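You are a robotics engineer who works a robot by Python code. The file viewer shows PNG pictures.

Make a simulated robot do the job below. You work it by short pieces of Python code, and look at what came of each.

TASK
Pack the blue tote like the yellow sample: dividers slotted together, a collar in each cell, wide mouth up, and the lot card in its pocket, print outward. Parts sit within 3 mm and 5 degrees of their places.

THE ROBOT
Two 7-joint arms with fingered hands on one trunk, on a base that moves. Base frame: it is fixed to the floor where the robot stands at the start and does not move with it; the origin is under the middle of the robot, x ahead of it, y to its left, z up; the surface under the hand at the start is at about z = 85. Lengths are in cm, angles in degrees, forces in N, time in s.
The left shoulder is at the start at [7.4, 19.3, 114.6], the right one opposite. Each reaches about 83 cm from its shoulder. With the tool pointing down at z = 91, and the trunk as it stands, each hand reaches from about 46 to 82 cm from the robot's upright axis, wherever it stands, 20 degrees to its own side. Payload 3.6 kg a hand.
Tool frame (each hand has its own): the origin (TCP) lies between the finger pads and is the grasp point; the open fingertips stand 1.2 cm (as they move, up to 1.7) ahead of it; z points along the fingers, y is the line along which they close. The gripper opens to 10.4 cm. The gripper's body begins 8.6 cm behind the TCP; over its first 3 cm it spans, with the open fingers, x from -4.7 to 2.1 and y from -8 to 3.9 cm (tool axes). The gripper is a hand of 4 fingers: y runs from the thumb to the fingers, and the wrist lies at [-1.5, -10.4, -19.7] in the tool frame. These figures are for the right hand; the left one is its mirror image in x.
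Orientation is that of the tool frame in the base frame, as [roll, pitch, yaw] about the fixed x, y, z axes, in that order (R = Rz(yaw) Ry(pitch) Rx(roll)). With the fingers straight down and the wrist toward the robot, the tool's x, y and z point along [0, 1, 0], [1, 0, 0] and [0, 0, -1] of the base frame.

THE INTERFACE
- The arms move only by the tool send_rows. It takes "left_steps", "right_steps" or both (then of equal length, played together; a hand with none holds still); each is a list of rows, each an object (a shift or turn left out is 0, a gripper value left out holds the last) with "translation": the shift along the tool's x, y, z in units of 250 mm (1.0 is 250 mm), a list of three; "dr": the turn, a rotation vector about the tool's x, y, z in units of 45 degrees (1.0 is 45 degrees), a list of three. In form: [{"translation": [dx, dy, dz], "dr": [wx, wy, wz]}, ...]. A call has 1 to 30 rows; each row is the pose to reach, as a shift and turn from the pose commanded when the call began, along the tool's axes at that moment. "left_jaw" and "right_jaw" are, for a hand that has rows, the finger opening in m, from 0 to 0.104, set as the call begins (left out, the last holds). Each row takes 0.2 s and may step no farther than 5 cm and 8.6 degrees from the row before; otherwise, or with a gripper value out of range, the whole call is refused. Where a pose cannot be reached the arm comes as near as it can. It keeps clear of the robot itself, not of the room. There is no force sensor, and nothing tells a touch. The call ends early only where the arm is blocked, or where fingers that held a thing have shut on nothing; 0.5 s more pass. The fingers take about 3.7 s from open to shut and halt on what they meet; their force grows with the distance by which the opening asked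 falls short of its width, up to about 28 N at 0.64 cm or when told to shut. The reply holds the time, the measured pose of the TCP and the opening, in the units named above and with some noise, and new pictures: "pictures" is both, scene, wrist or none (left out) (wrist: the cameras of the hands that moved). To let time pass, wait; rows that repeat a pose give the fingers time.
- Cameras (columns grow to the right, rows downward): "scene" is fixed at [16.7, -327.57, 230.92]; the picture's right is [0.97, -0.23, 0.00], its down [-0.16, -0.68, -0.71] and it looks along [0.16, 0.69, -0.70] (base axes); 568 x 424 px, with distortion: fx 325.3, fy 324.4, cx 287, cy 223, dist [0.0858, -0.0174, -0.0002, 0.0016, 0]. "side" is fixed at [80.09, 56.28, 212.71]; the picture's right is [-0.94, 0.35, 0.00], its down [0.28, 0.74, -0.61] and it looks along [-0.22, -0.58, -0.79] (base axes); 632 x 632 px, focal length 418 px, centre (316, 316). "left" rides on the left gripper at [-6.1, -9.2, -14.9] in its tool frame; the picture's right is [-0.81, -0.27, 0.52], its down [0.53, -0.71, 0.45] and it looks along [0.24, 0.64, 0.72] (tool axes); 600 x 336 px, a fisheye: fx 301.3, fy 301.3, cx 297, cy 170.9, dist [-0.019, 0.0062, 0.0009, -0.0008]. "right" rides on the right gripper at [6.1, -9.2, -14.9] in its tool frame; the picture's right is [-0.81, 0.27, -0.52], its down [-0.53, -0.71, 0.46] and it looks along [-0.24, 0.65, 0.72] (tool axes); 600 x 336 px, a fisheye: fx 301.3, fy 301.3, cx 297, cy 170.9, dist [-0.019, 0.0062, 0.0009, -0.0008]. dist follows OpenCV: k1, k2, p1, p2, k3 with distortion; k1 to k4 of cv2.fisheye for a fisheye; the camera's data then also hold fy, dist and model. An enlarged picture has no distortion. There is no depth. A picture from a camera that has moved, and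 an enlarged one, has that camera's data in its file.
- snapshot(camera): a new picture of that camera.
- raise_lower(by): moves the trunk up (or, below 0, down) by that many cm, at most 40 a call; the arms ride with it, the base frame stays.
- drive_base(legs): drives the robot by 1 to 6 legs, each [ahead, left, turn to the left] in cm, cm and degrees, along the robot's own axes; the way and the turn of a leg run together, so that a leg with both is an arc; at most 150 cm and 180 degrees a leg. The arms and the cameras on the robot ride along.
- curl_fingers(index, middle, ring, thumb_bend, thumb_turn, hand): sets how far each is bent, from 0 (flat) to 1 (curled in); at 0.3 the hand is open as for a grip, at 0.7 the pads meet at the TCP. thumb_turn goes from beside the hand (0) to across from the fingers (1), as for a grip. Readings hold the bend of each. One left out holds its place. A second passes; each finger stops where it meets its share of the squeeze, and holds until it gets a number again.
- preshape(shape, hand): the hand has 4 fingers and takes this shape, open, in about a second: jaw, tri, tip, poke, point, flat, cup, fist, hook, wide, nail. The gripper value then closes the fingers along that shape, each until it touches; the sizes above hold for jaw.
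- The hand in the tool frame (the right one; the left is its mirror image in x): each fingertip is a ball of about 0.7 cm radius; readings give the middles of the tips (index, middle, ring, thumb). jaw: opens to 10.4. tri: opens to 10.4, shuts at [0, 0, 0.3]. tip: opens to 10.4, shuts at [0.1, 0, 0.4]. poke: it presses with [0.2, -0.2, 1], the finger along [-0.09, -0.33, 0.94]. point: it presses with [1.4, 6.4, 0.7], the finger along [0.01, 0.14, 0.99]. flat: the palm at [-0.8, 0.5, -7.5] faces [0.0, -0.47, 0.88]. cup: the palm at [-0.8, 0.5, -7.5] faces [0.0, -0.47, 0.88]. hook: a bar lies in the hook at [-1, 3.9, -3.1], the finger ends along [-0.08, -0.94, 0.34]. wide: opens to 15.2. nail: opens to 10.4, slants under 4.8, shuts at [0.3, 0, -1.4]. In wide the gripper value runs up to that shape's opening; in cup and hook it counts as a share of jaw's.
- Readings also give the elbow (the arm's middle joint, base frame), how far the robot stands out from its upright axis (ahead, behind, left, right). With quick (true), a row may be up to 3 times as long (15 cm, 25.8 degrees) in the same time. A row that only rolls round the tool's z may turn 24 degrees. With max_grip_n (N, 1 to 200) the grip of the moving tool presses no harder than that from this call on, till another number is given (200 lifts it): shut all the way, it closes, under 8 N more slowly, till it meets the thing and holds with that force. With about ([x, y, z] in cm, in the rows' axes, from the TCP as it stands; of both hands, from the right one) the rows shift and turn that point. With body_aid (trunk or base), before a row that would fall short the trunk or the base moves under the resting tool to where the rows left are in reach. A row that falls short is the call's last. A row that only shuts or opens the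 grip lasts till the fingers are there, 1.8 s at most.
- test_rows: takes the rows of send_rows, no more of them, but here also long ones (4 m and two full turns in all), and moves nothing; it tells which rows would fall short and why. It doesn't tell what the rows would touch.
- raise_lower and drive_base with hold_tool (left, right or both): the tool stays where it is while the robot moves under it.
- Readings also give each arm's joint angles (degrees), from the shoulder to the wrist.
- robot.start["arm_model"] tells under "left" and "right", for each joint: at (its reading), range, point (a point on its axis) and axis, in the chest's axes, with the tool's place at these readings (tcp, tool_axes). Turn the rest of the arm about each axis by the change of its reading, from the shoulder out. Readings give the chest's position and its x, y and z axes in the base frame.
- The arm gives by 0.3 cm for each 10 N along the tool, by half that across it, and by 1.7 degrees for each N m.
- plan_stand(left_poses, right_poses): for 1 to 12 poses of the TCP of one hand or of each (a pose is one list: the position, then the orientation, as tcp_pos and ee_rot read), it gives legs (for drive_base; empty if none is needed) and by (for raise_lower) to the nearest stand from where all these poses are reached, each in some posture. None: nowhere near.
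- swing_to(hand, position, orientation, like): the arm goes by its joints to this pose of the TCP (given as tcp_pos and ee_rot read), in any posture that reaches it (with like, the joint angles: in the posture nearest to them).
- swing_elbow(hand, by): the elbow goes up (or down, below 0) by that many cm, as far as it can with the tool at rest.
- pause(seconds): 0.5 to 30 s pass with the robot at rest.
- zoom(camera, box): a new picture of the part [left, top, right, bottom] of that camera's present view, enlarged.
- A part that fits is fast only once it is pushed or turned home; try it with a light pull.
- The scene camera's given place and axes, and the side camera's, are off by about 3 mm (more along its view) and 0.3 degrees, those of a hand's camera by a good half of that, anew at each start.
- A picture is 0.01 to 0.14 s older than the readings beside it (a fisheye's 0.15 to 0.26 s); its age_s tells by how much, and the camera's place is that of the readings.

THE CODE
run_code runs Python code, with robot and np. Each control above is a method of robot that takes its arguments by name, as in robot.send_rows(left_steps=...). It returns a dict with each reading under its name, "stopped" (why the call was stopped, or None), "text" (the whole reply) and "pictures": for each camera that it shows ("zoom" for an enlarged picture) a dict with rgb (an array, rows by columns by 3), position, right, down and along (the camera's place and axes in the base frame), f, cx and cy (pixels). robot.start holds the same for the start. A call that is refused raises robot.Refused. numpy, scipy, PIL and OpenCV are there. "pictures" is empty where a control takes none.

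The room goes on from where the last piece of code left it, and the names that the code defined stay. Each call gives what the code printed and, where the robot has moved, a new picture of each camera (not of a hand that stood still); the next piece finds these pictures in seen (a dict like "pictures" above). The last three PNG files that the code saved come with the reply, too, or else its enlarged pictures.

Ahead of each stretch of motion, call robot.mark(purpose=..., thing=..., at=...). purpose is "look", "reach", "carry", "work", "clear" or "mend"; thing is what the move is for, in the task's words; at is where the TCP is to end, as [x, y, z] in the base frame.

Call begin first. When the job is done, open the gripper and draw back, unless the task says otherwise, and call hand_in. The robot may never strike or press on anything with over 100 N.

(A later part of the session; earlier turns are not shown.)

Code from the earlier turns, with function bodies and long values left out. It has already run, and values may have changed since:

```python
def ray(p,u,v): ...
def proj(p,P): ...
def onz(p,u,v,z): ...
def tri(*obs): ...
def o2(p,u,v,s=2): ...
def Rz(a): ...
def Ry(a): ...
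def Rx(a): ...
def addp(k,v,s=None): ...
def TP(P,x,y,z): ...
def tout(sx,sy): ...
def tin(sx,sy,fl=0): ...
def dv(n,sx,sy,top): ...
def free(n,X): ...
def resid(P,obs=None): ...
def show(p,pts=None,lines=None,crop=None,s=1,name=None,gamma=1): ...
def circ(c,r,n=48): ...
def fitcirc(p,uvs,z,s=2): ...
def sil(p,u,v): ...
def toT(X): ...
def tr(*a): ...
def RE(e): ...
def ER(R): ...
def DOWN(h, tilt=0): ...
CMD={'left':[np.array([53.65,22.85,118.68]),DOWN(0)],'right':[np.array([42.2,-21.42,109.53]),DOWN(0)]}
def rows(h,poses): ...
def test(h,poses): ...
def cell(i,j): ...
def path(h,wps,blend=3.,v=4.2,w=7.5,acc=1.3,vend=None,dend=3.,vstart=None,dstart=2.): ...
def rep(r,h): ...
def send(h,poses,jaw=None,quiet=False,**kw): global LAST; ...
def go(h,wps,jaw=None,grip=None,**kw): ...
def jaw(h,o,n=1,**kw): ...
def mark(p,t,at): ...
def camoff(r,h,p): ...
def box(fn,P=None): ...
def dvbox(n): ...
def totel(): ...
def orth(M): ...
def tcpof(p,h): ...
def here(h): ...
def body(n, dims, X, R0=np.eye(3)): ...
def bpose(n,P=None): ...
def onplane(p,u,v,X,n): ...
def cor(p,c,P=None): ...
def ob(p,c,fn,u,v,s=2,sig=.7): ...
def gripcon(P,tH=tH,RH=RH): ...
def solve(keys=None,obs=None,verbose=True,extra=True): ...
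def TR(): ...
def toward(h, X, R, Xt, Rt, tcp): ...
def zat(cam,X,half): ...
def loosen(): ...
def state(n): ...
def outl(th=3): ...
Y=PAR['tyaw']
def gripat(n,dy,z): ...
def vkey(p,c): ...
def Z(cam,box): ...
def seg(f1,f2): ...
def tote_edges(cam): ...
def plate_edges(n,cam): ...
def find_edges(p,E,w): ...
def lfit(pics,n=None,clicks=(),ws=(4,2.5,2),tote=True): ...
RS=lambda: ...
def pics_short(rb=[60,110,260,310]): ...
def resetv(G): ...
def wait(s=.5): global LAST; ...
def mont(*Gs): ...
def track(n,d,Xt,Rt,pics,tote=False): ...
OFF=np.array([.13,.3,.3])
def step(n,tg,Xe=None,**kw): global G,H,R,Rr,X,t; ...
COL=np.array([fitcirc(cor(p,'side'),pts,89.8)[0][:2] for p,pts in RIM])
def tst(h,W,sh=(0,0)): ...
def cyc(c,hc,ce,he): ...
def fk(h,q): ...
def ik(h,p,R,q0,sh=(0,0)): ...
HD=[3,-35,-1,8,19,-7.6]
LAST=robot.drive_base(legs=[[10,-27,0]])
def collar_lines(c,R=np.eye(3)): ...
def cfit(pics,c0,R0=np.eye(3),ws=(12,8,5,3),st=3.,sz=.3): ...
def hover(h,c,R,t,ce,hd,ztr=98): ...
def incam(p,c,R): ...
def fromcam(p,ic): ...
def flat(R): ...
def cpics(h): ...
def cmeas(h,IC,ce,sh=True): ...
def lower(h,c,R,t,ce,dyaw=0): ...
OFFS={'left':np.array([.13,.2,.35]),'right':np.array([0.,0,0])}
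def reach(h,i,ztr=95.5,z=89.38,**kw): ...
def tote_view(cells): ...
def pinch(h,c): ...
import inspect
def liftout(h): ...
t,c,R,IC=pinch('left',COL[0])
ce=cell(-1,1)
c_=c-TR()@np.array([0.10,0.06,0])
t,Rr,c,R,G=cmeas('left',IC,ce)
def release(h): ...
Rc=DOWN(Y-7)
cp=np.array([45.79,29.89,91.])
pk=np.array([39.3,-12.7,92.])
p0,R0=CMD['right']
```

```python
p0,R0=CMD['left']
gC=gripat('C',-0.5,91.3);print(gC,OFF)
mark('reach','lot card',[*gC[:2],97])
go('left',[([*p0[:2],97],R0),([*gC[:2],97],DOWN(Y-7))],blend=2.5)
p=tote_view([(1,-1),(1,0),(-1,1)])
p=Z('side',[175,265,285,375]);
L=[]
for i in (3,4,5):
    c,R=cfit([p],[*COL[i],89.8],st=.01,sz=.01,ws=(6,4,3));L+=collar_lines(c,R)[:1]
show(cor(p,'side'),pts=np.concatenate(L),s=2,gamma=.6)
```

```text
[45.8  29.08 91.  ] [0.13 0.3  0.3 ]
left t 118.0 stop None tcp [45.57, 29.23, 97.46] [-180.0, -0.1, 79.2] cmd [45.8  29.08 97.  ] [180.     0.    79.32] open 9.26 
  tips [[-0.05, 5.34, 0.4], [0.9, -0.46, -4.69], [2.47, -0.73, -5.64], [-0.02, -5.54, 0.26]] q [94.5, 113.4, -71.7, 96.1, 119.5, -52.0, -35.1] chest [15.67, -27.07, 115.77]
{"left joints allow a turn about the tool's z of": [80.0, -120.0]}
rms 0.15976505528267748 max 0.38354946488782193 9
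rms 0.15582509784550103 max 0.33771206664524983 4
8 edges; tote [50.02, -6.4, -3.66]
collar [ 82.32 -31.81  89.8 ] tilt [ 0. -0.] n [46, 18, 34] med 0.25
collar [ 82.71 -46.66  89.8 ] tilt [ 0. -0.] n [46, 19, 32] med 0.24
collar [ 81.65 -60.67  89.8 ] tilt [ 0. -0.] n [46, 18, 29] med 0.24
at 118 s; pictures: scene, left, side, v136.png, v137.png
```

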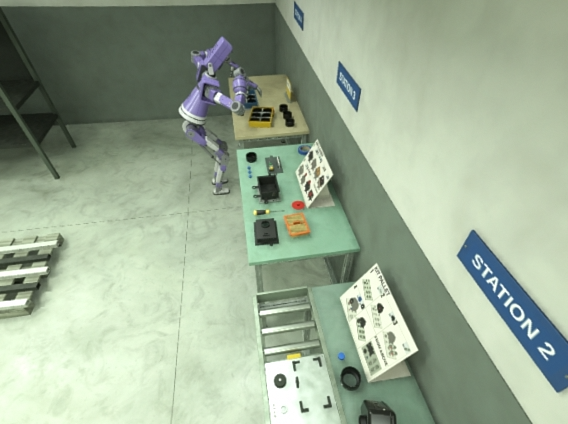

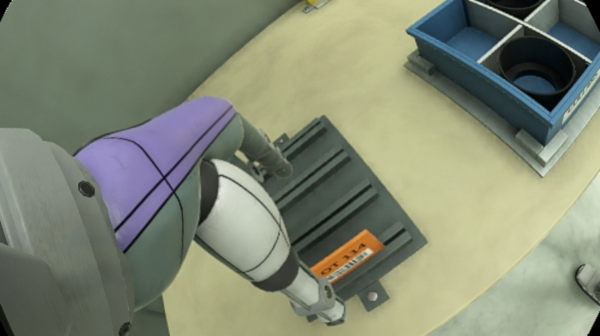

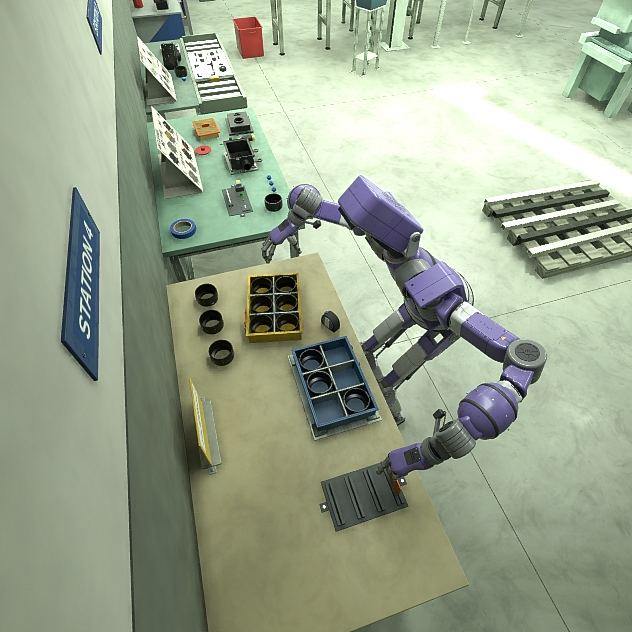

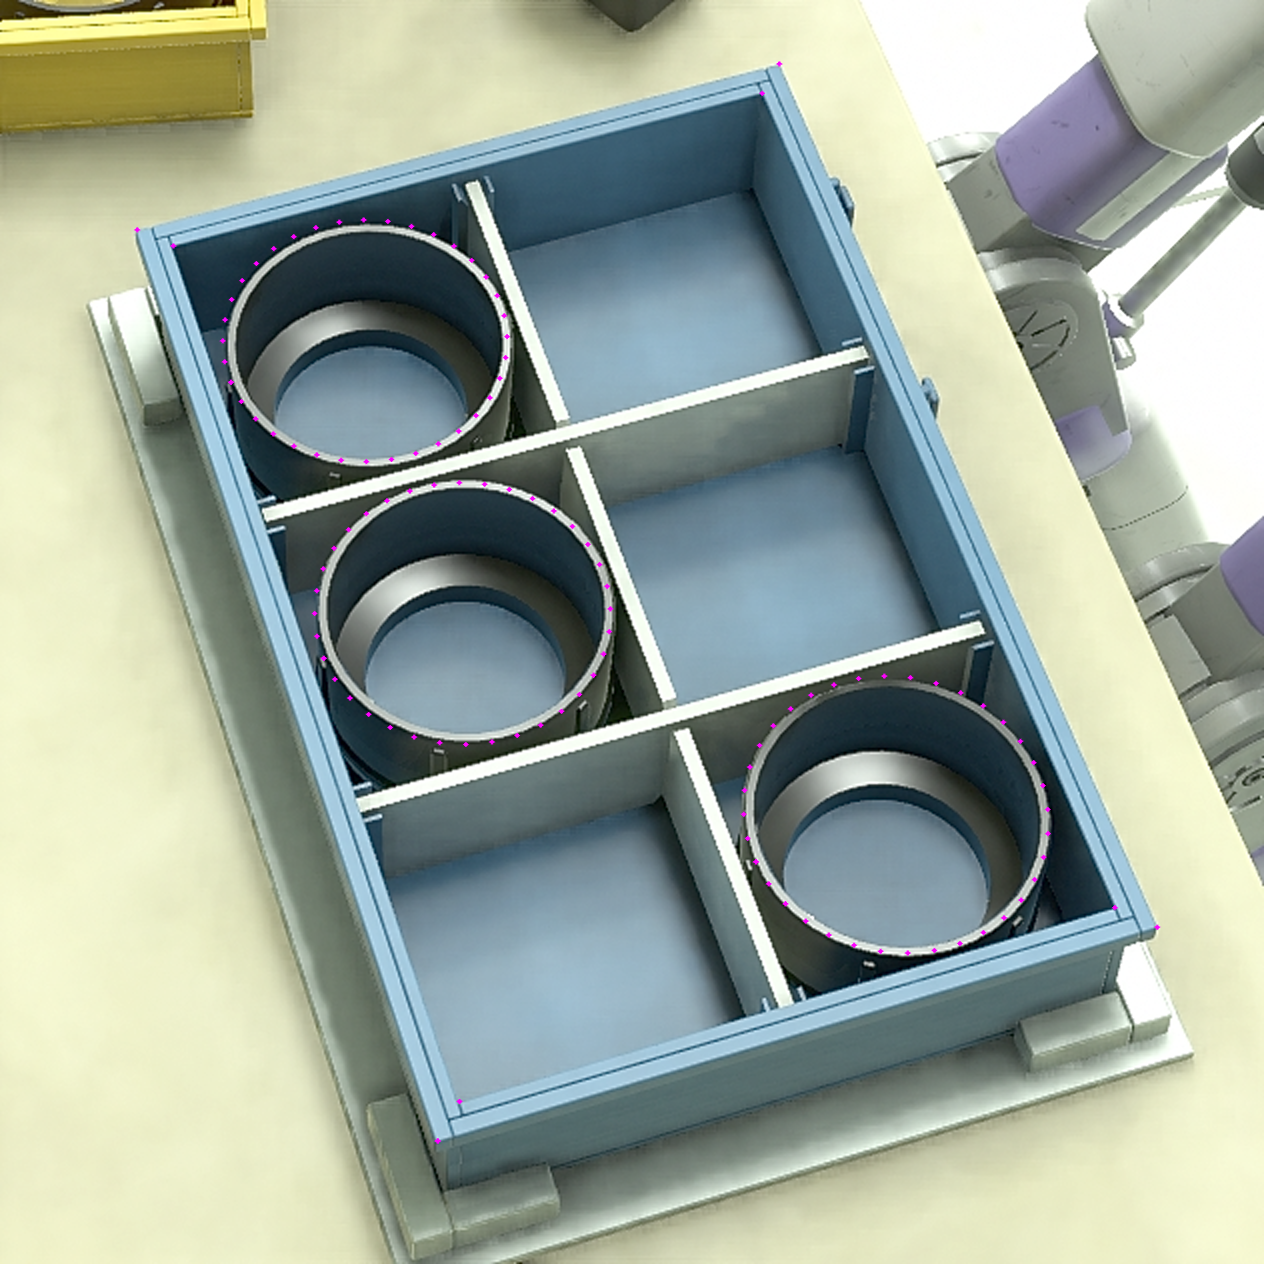

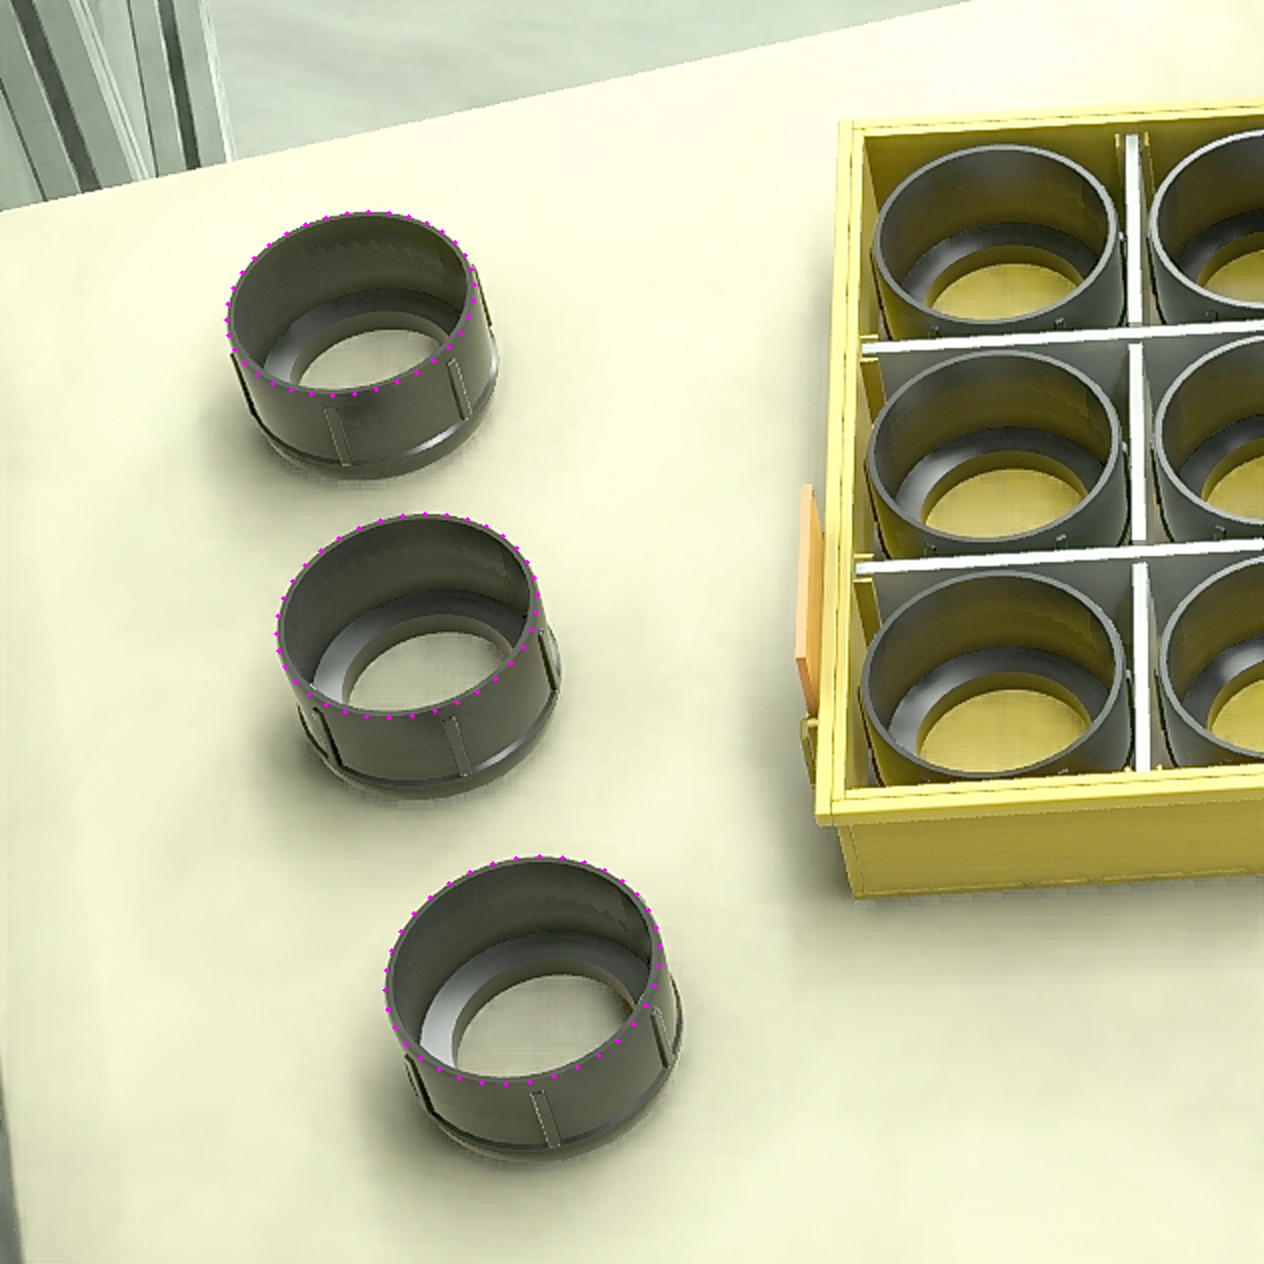

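```python
mark('reach','collar',[*COL[3],89.4])
LAST=robot.preshape(shape='tip',hand='right')
OFFS['right']=np.array([0.05,0,0.15])
t,Rr,c=reach('right',3,ztr=96.5)
```

```text
right t 122.4 stop None tcp [82.53, -31.88, 89.24] [-180.0, 0.1, 98.1] cmd [ 82.46 -31.82  89.23] [180.   0.  98.] open 10.38 
  tips [[-0.02, 5.77, 0.23], [-0.76, -0.3, -4.69], [-2.45, -0.69, -5.52], [0.06, -5.99, 0.22]] q [104.9, 11.8, -69.2, 52.5, -131.7, 62.6, -146.9] chest [15.73, -27.07, 115.71]
{"right joints allow a turn about the tool's z of": [50.0, -10.0]}
by camera [ 82.51 -31.94  89.2 ] [179.91   0.21  98.01] cmd [ 82.46 -31.82  89.23] [180.   0.  98.]
collar [ 82.27 -31.83  89.48] tilt [ 0. -0.] n [26, 13, 38] med 0.19
in hand [ 0.14 -0.22 -0.28]
at 122 s; pictures: scene, right, side, v138.png
```

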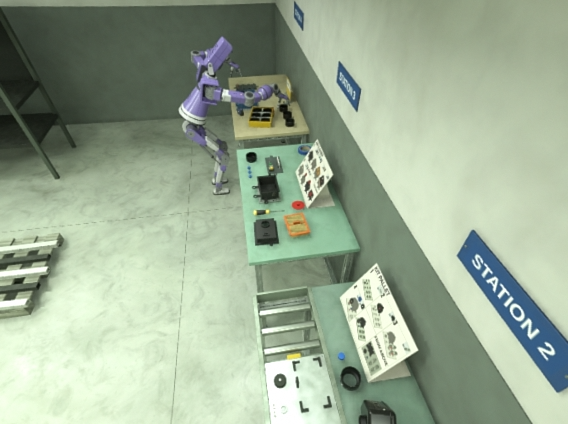

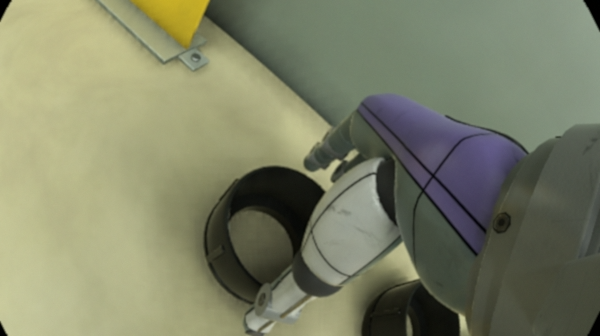

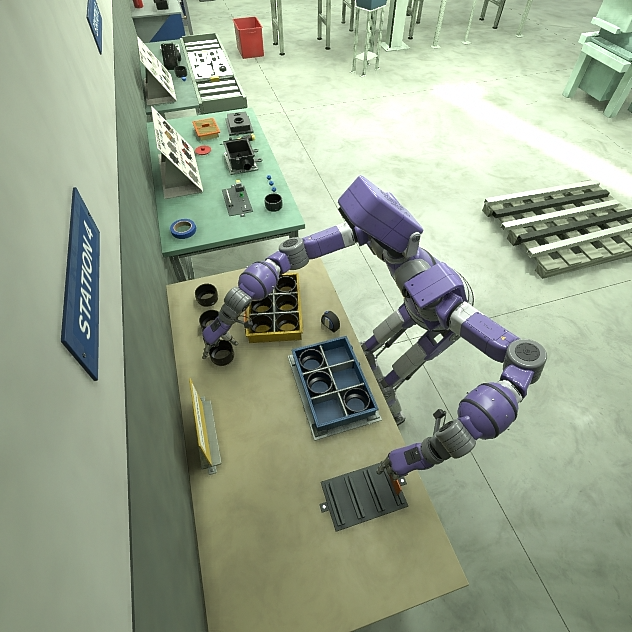

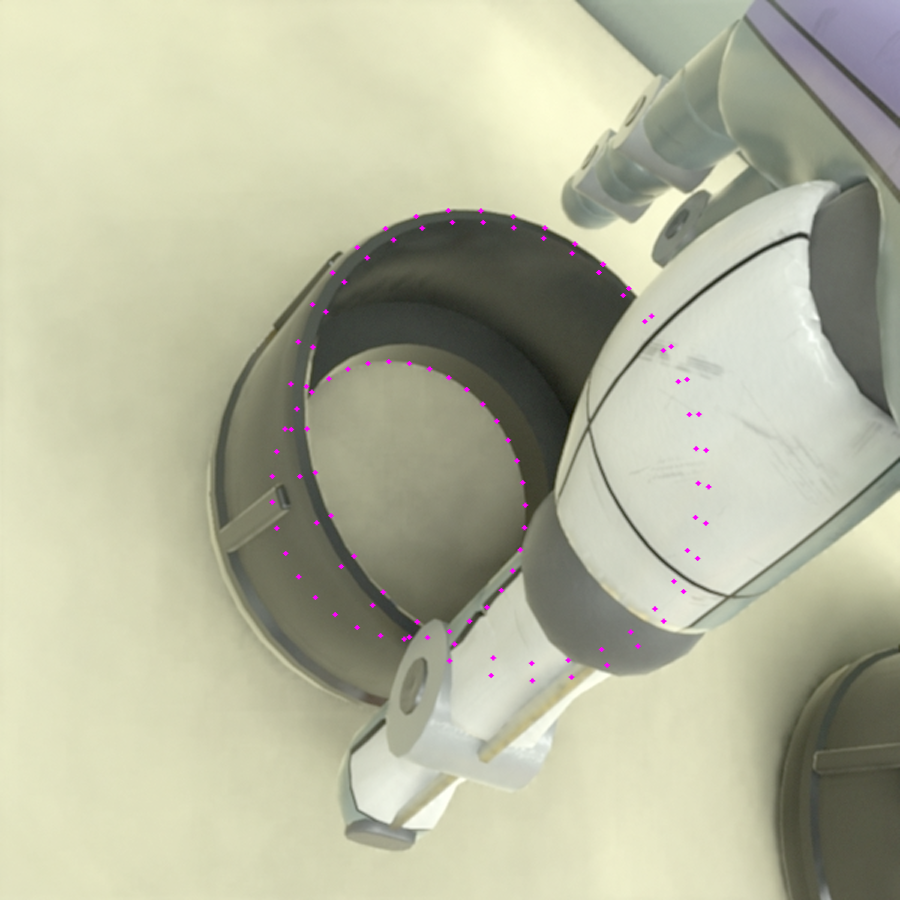

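```python
t,c,R,IC=pinch('right',COL[3])
ce=cell(1,1)
mark('carry','collar',[*ce,90.2])
hover('right',c,R,t,ce,Y+45)
t,Rr,c,R,G=cmeas('right',IC,ce)
```

```text
right t 123.9 stop None tcp [82.54, -31.86, 89.22] [-180.0, 0.1, 98.1] cmd [ 82.46 -31.82  89.23] [180.   0.  98.] open 8.35 
  tips [[0.01, 4.61, 0.49], [-0.79, -0.34, -5.22], [-2.5, -0.69, -6.16], [0.05, -4.78, 0.31]] q [104.9, 11.7, -69.2, 52.4, -131.7, 62.6, -146.9] chest [15.73, -27.07, 115.71]
{"right joints allow a turn about the tool's z of": [50.0, -10.0]}
by camera [ 82.5  -31.92  89.18] [179.91   0.19  98.  ] cmd [ 82.46 -31.82  89.23] [180.   0.  98.]
collar [ 82.46 -31.84  89.61] tilt [0.13 0.04] n [24, 14, 39] med 0.2
in hand [ 0.09 -0.03 -0.43]
sep 9.39
right t 128.3 stop None tcp [55.42, 2.63, 96.09] [180.0, -0.1, 131.2] cmd [55.38  2.79 96.02] [179.98   0.13 131.32] open 8.38 
  tips [[0.01, 4.61, 0.49], [-0.82, -0.19, -5.98], [-2.49, -0.44, -6.57], [0.05, -4.78, 0.31]] q [120.5, -17.5, -88.8, 73.8, -119.4, 68.2, -124.2] chest [15.66, -27.15, 115.76]
{"right joints allow a turn about the tool's z of": [10.0, -30.0]}
by camera [55.44  2.6  96.18] [179.9   -0.06 131.17] cmd [55.38  2.79 96.02] [179.98   0.13 131.32]
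by readings [ 0.02 -0.09  5.62]
rms 0.17001101166657817 max 0.9222407135184222 10
rms 0.16467137523893718 max 1.6656867475854726 9
rms 0.16366830571816288 max 1.6936632963204006 4
20 edges; tote [50.03, -6.4, -3.64]
to cell: top [ 0.14 -0.09  5.86] bottom [ 0.13 -0.07  1.14]
at 128 s; pictures: scene, right, side, v139.png, v140.png
```

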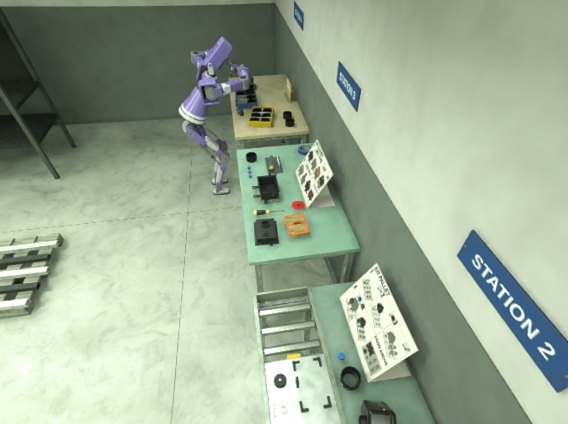

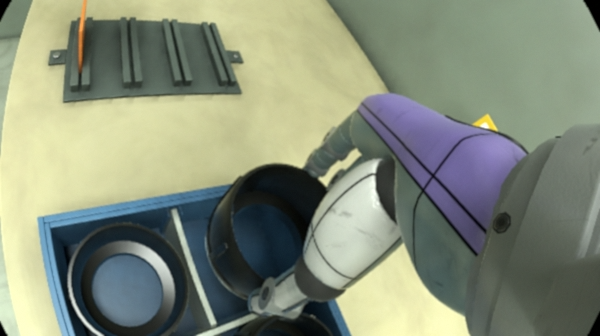

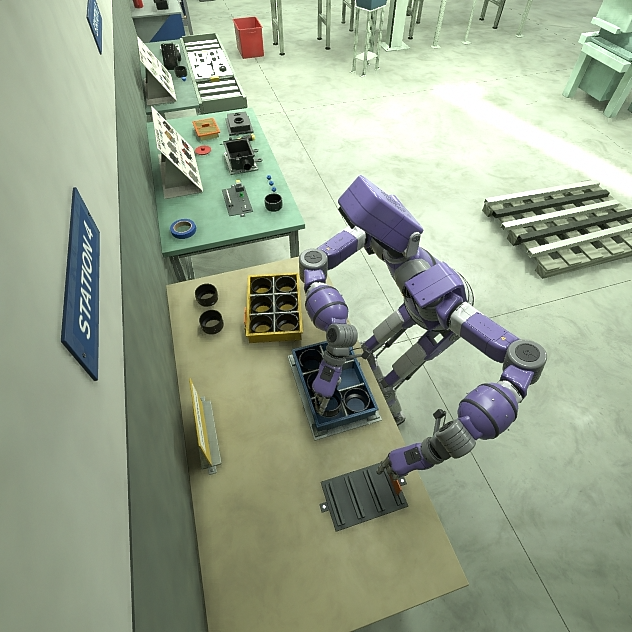

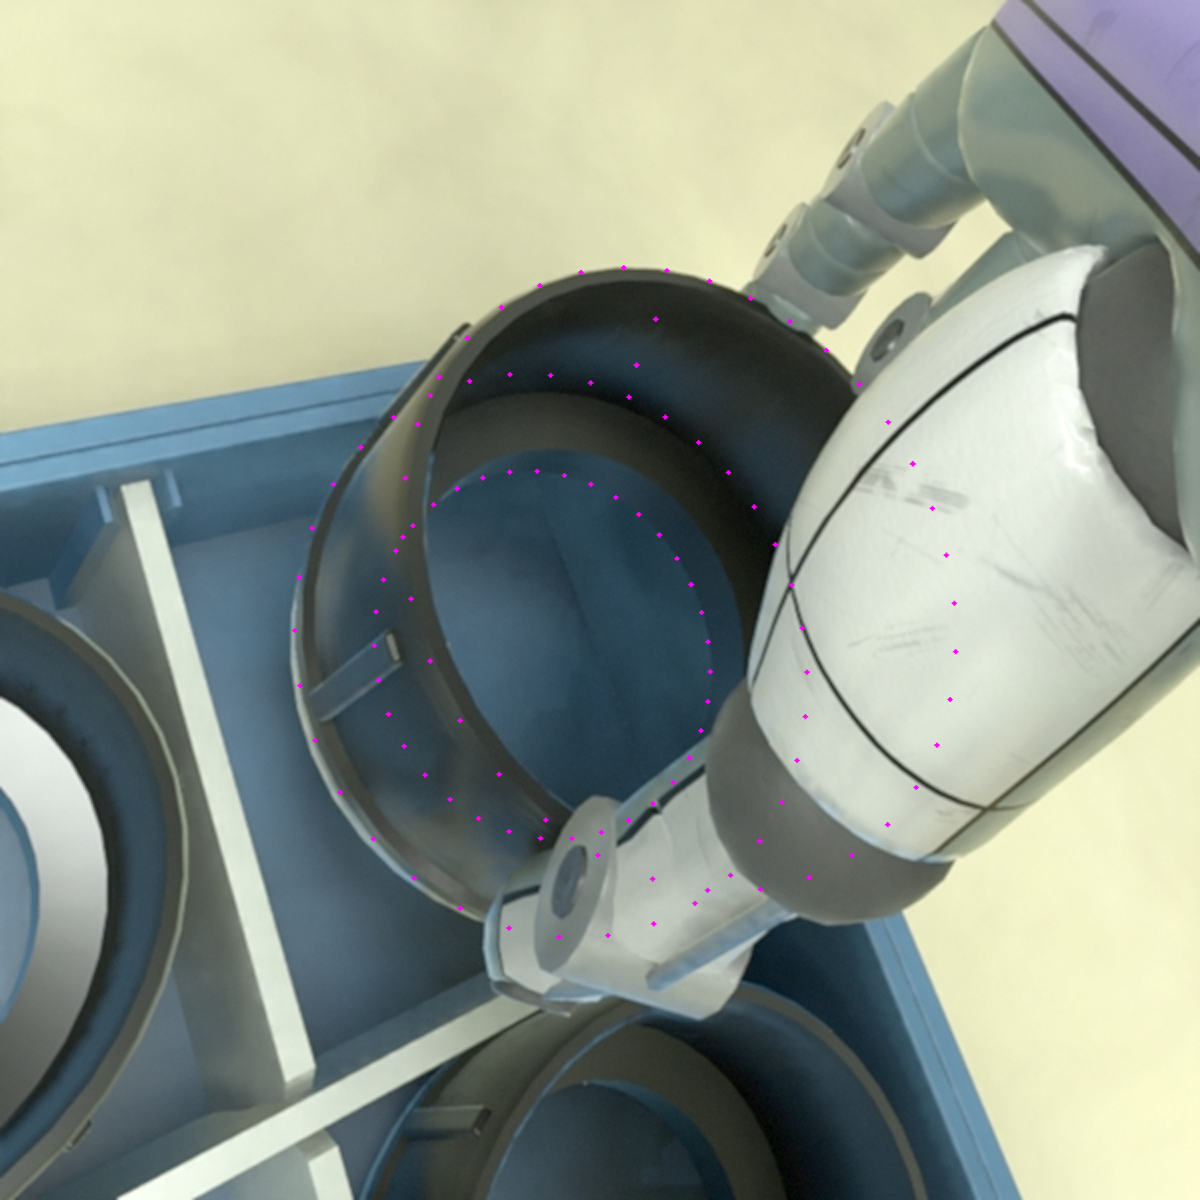

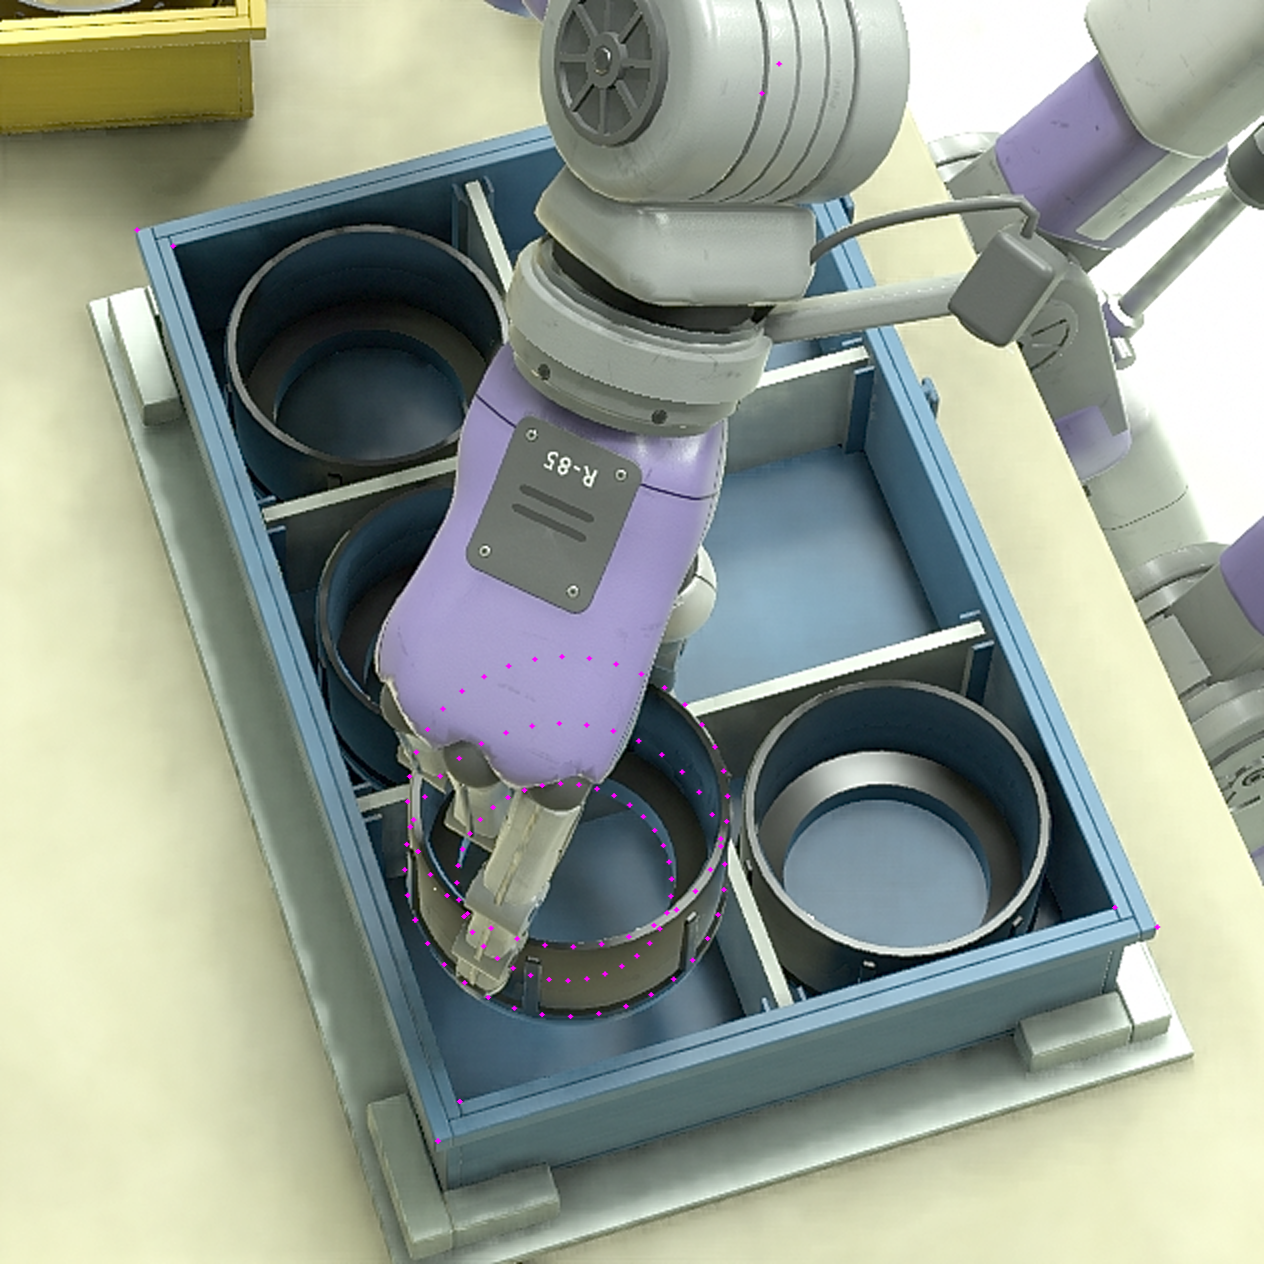

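```python
c_=c-TR()@np.array([0.04,-0.0,0.13])
lower('right',c_,R,t,ce)
t,Rr,c,R,G=cmeas('right',IC,ce)
```

```text
right t 130.5 stop None tcp [55.33, 2.81, 90.15] [179.9, 0.6, 131.2] cmd [55.29  2.88 89.91] [-179.94    0.39  131.32] open 8.39 
  tips [[0.01, 4.61, 0.49], [-0.82, -0.19, -5.98], [-2.49, -0.44, -6.57], [0.05, -4.78, 0.31]] q [112.0, -18.4, -91.7, 72.2, -127.7, 66.2, -123.5] chest [15.64, -27.16, 115.8]
{"right joints allow a turn about the tool's z of": [10.0, -30.0]}
by camera [55.28  2.96 90.16] [-179.97    0.65  131.09] cmd [55.29  2.88 89.91] [-179.94    0.39  131.32]
by readings [-0.16  0.26 -0.4 ]
rms 0.15177634322946412 max 1.0080741950520673 10
rms 0.1476154355928568 max 1.0358733460909697 10
rms 0.15980206167979039 max 1.0507439144883985 10
18 edges; tote [50.03, -6.4, -3.61]
to cell: top [-0.06  0.14 -0.45] bottom [-0.04  0.11 -5.17]
at 131 s; pictures: scene, right, side, v141.png, v142.png
```

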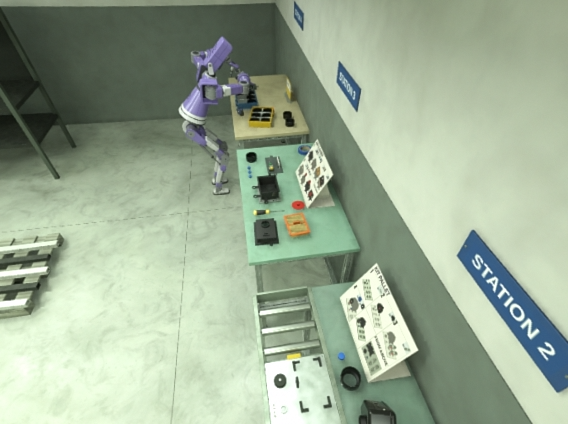

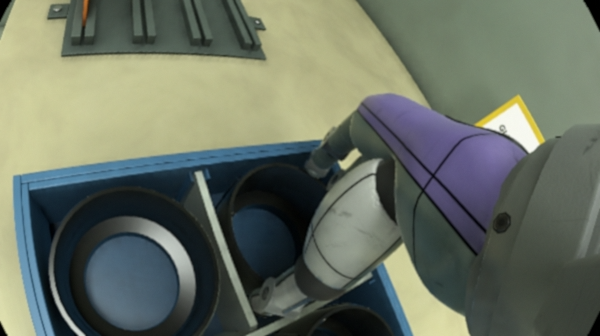

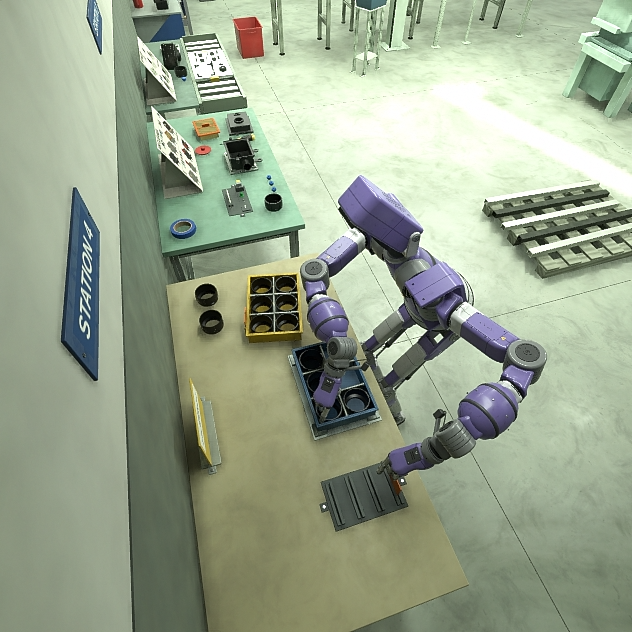

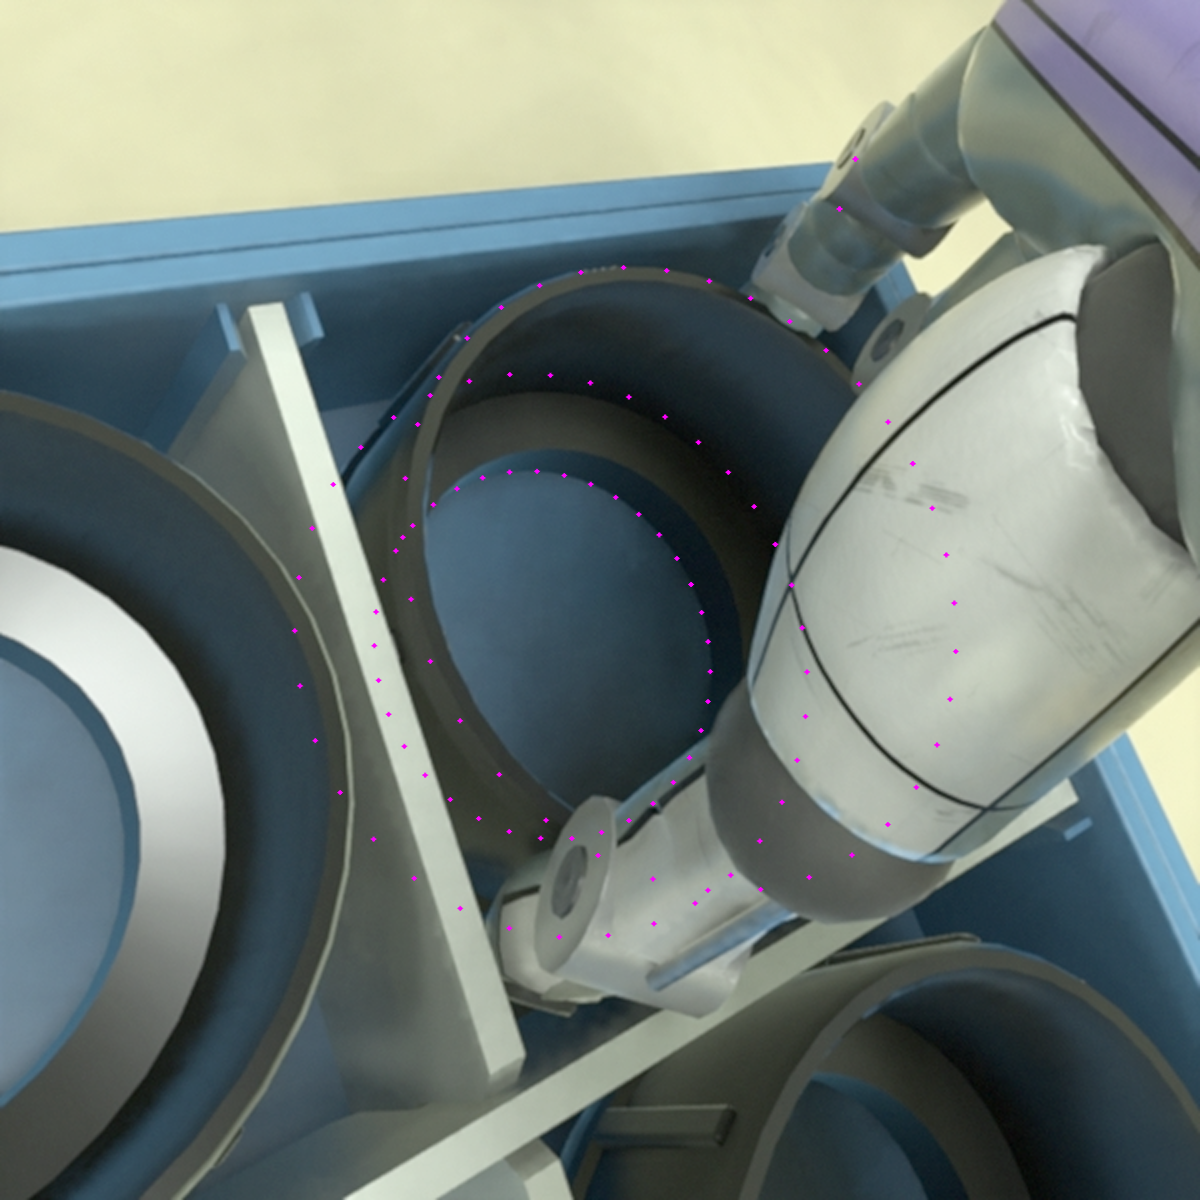

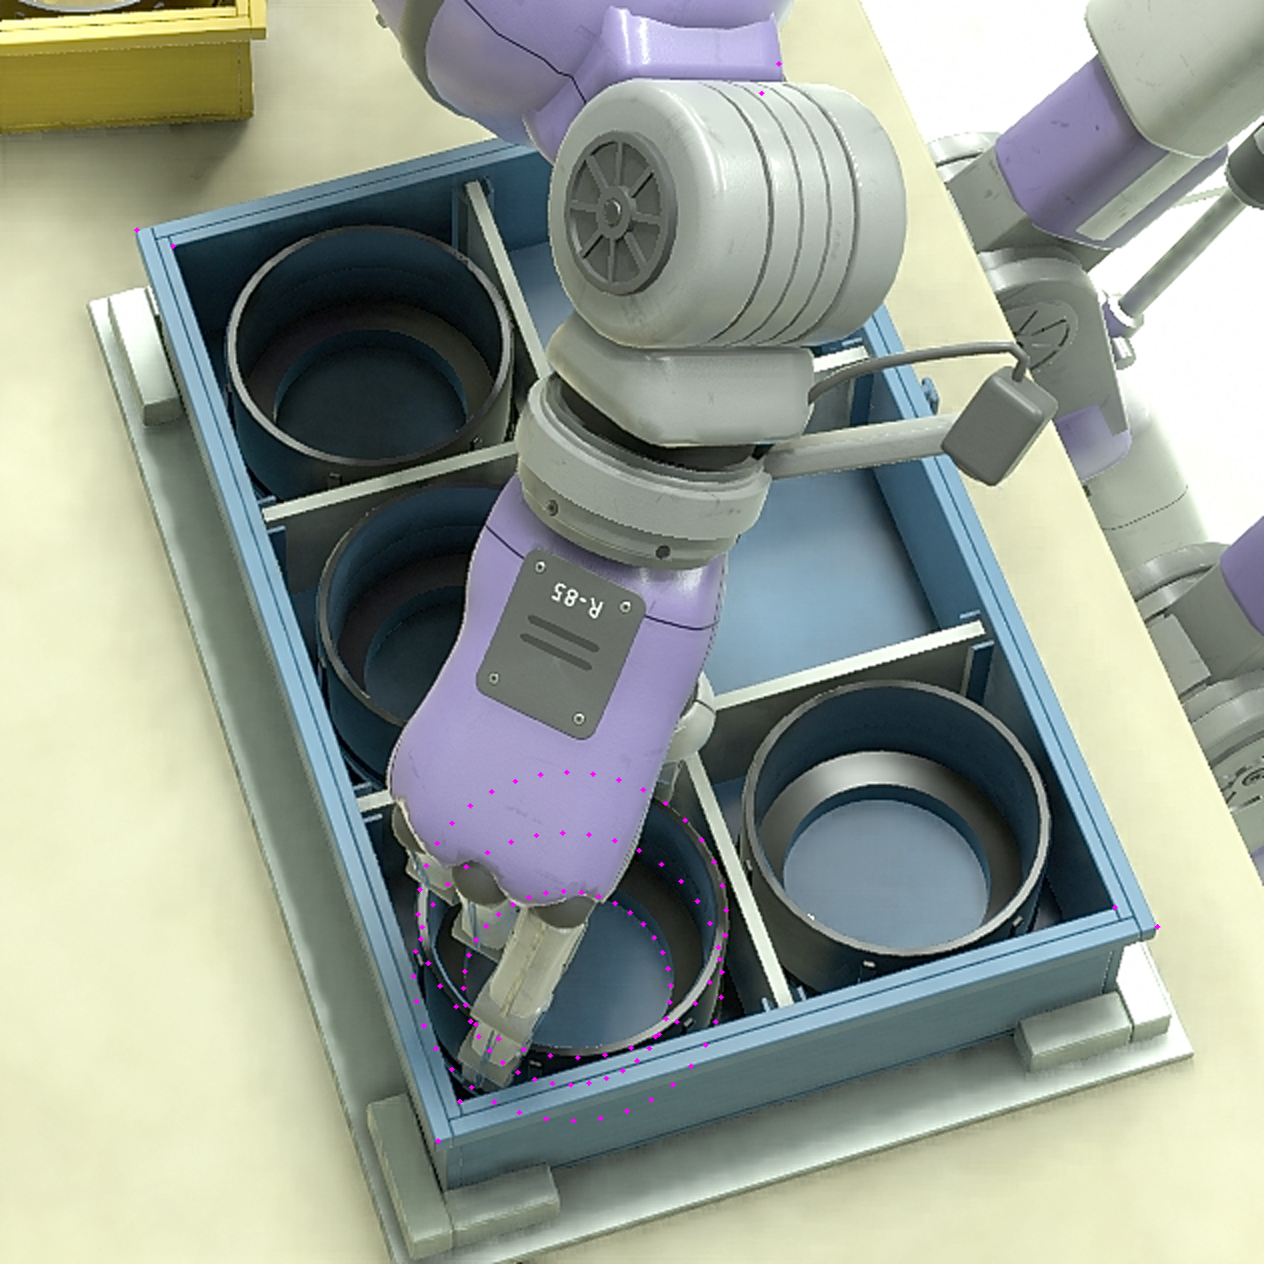

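```python
release('right')
COL[4]=[82.69,-46.68];COL[5]=[81.6,-60.69]
OFFS['right']=np.array([0.08,-0.08,0.0])
p0,R0=CMD['right']
for hd in (19,15,12,-11,-41):
    g=np.array([*COL[4],89.4]);R_=DOWN(hd);cc=(-1,0)
    print(hd,tst('right',[([*p0[:2],96.5],R0),(g+[0,0,7],R_),(g,R_),(g+[0,0,9],R_),([*cell(*cc),98],DOWN(Y+45)),([*cell(*cc),90],DOWN(Y+45))])[:200])
p=tote_view([(1,-1),(1,0),(-1,1),(1,1)])
```

```text
right t 131.2 stop None tcp [55.32, 2.82, 90.13] [-180.0, 0.6, 131.3] cmd [55.29  2.88 89.91] [-179.94    0.39  131.32] open 8.6 
  tips [[0.02, 4.8, 0.39], [-0.82, -0.19, -5.98], [-2.49, -0.44, -6.57], [0.03, -5.0, 0.33]] q [112.0, -18.4, -91.7, 72.2, -127.6, 66.2, -123.5] chest [15.65, -27.15, 115.8]
{"right joints allow a turn about the tool's z of": [10.0, -30.0]}
sep 9.39 9.8
right t 132.6 stop None tcp [55.36, 2.95, 91.81] [-180.0, 0.6, 131.3] cmd [55.29  2.88 91.61] [-179.94    0.39  131.32] open 8.86 
  tips [[0.03, 5.0, 0.44], [-0.8, -0.38, -5.27], [-2.53, -0.63, -6.09], [0.01, -5.13, 0.28]] q [113.8, -18.3, -90.2, 72.8, -126.1, 67.6, -124.0] chest [15.65, -27.15, 115.8]
{"right joints allow a turn about the tool's z of": [10.0, -30.0]}
19 right hand would fall short: row 2, 3, 4 (row 2: joint 7 at its end (1 is at the shoulder); short by 0.9 cm and 0.0 degrees; another posture of the arm reaches the last pose; with body_aid the robot l
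15 every row is in reach
12 every row is in reach
-11 every row is in reach
-41 every row is in reach
rms 0.17500415907440917 max 0.4101347935665045 4
rms 0.17324293366697666 max 0.4117048297900133 3
8 edges; tote [50.03, -6.4, -3.61]
at 133 s; pictures: scene, right, side, v143.png
```

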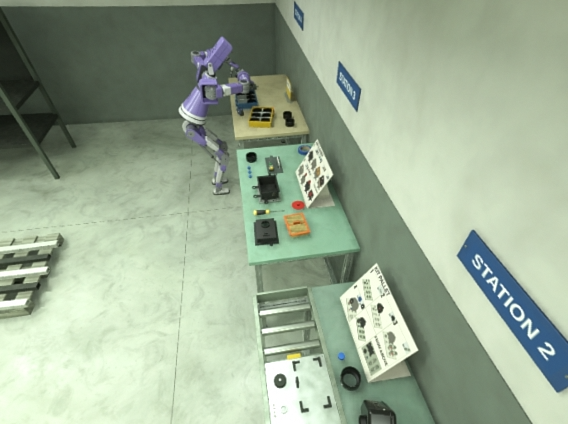

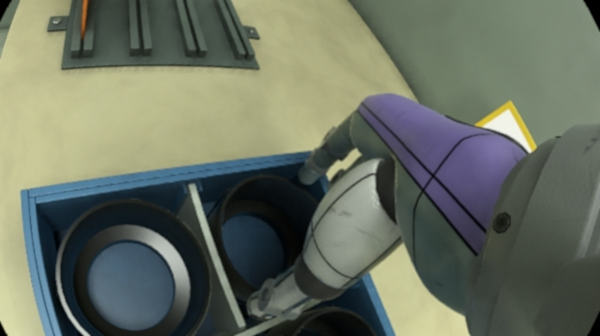

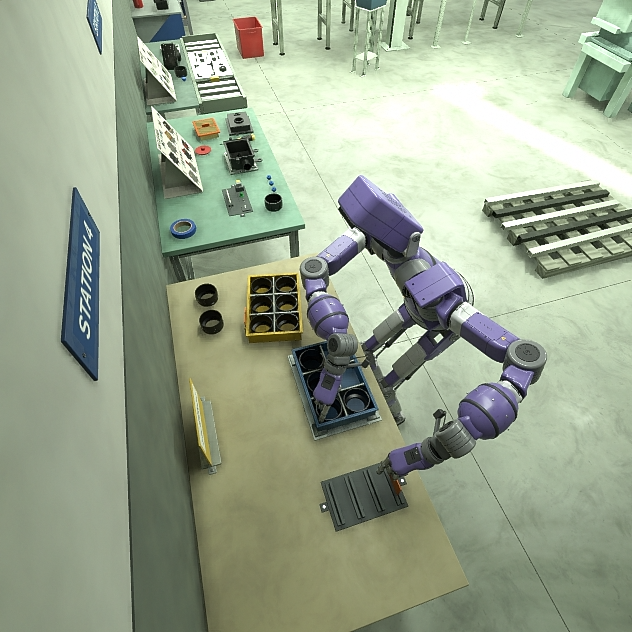

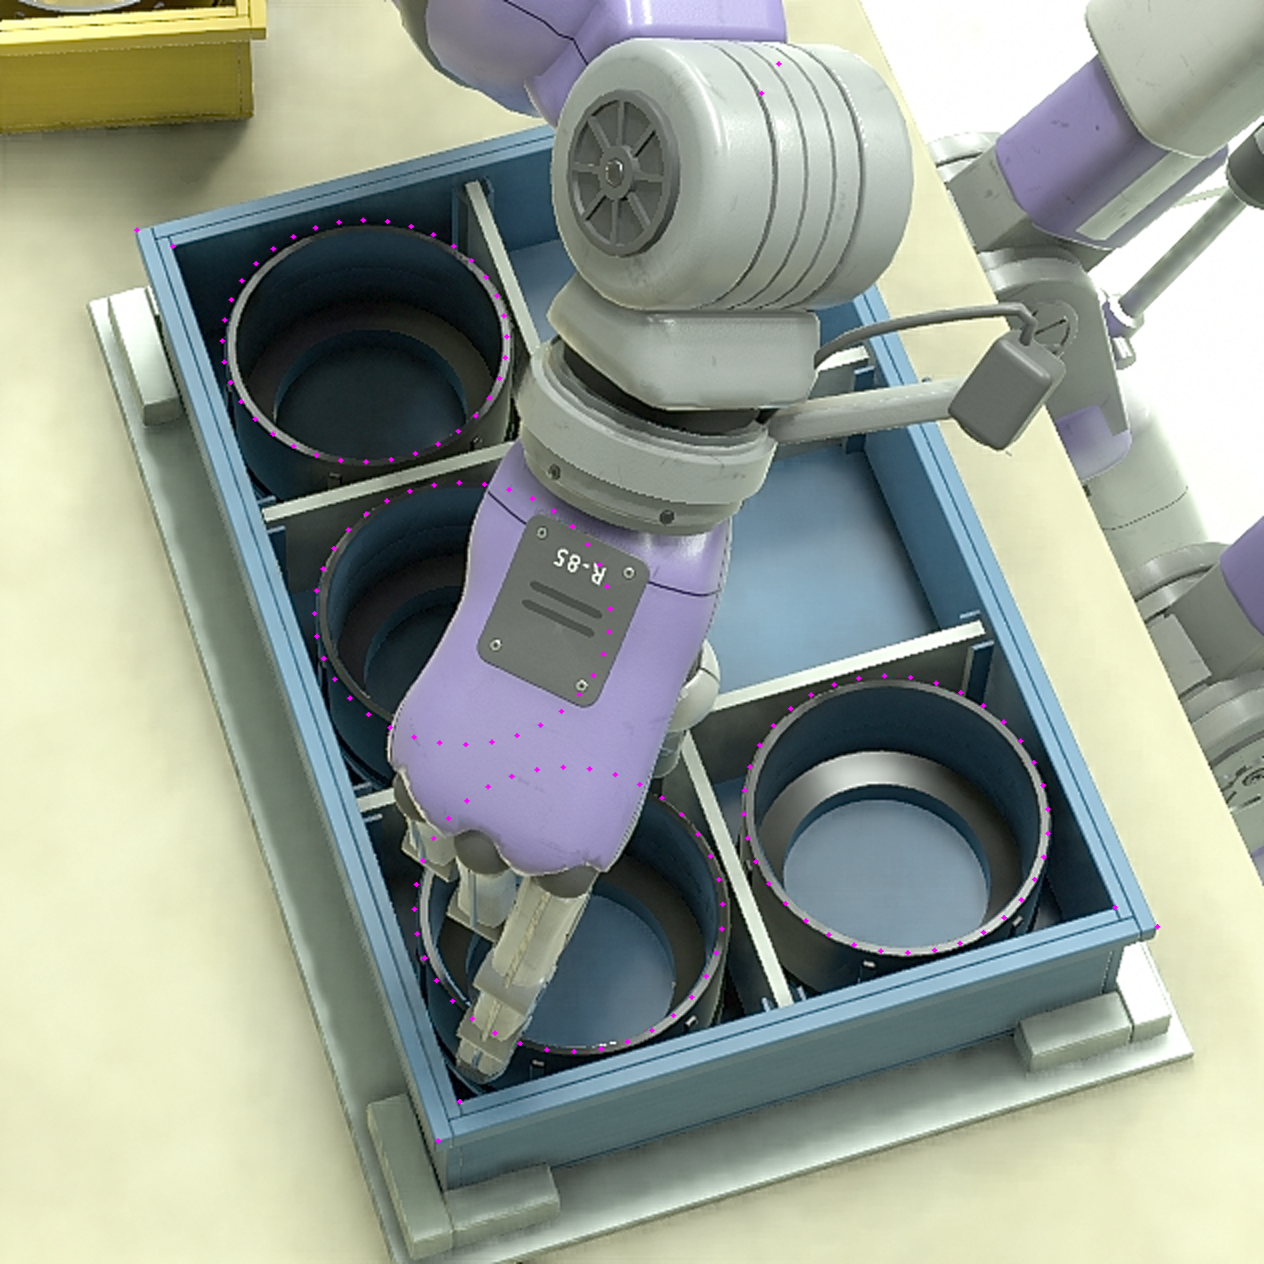

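```python
HD[4]=11
t,Rr,c=reach('right',4,ztr=96,z=89.45)
```

```text
right t 137.2 stop None tcp [83.0, -46.73, 89.44] [179.8, -0.1, 101.1] cmd [ 82.78 -46.57  89.45] [180.   0. 101.] open 9.86 
  tips [[-0.01, 5.79, 0.16], [-0.8, -0.37, -4.73], [-2.53, -0.71, -5.58], [0.02, -5.99, 0.07]] q [109.9, 30.2, -81.0, 55.3, -109.4, 52.4, -162.9] chest [15.66, -27.16, 115.73]
{"right joints allow a turn about the tool's z of": [70.0, 0.0]}
by camera [ 82.9  -46.63  89.57] [179.64  -0.1  101.11] cmd [ 82.78 -46.57  89.45] [180.   0. 101.]
collar [ 82.7  -46.64  89.61] tilt [ 0. -0.] n [24, 13, 41] med 0.24
in hand [ 0.02 -0.19 -0.04]
at 137 s; pictures: scene, right, side, v144.png
```

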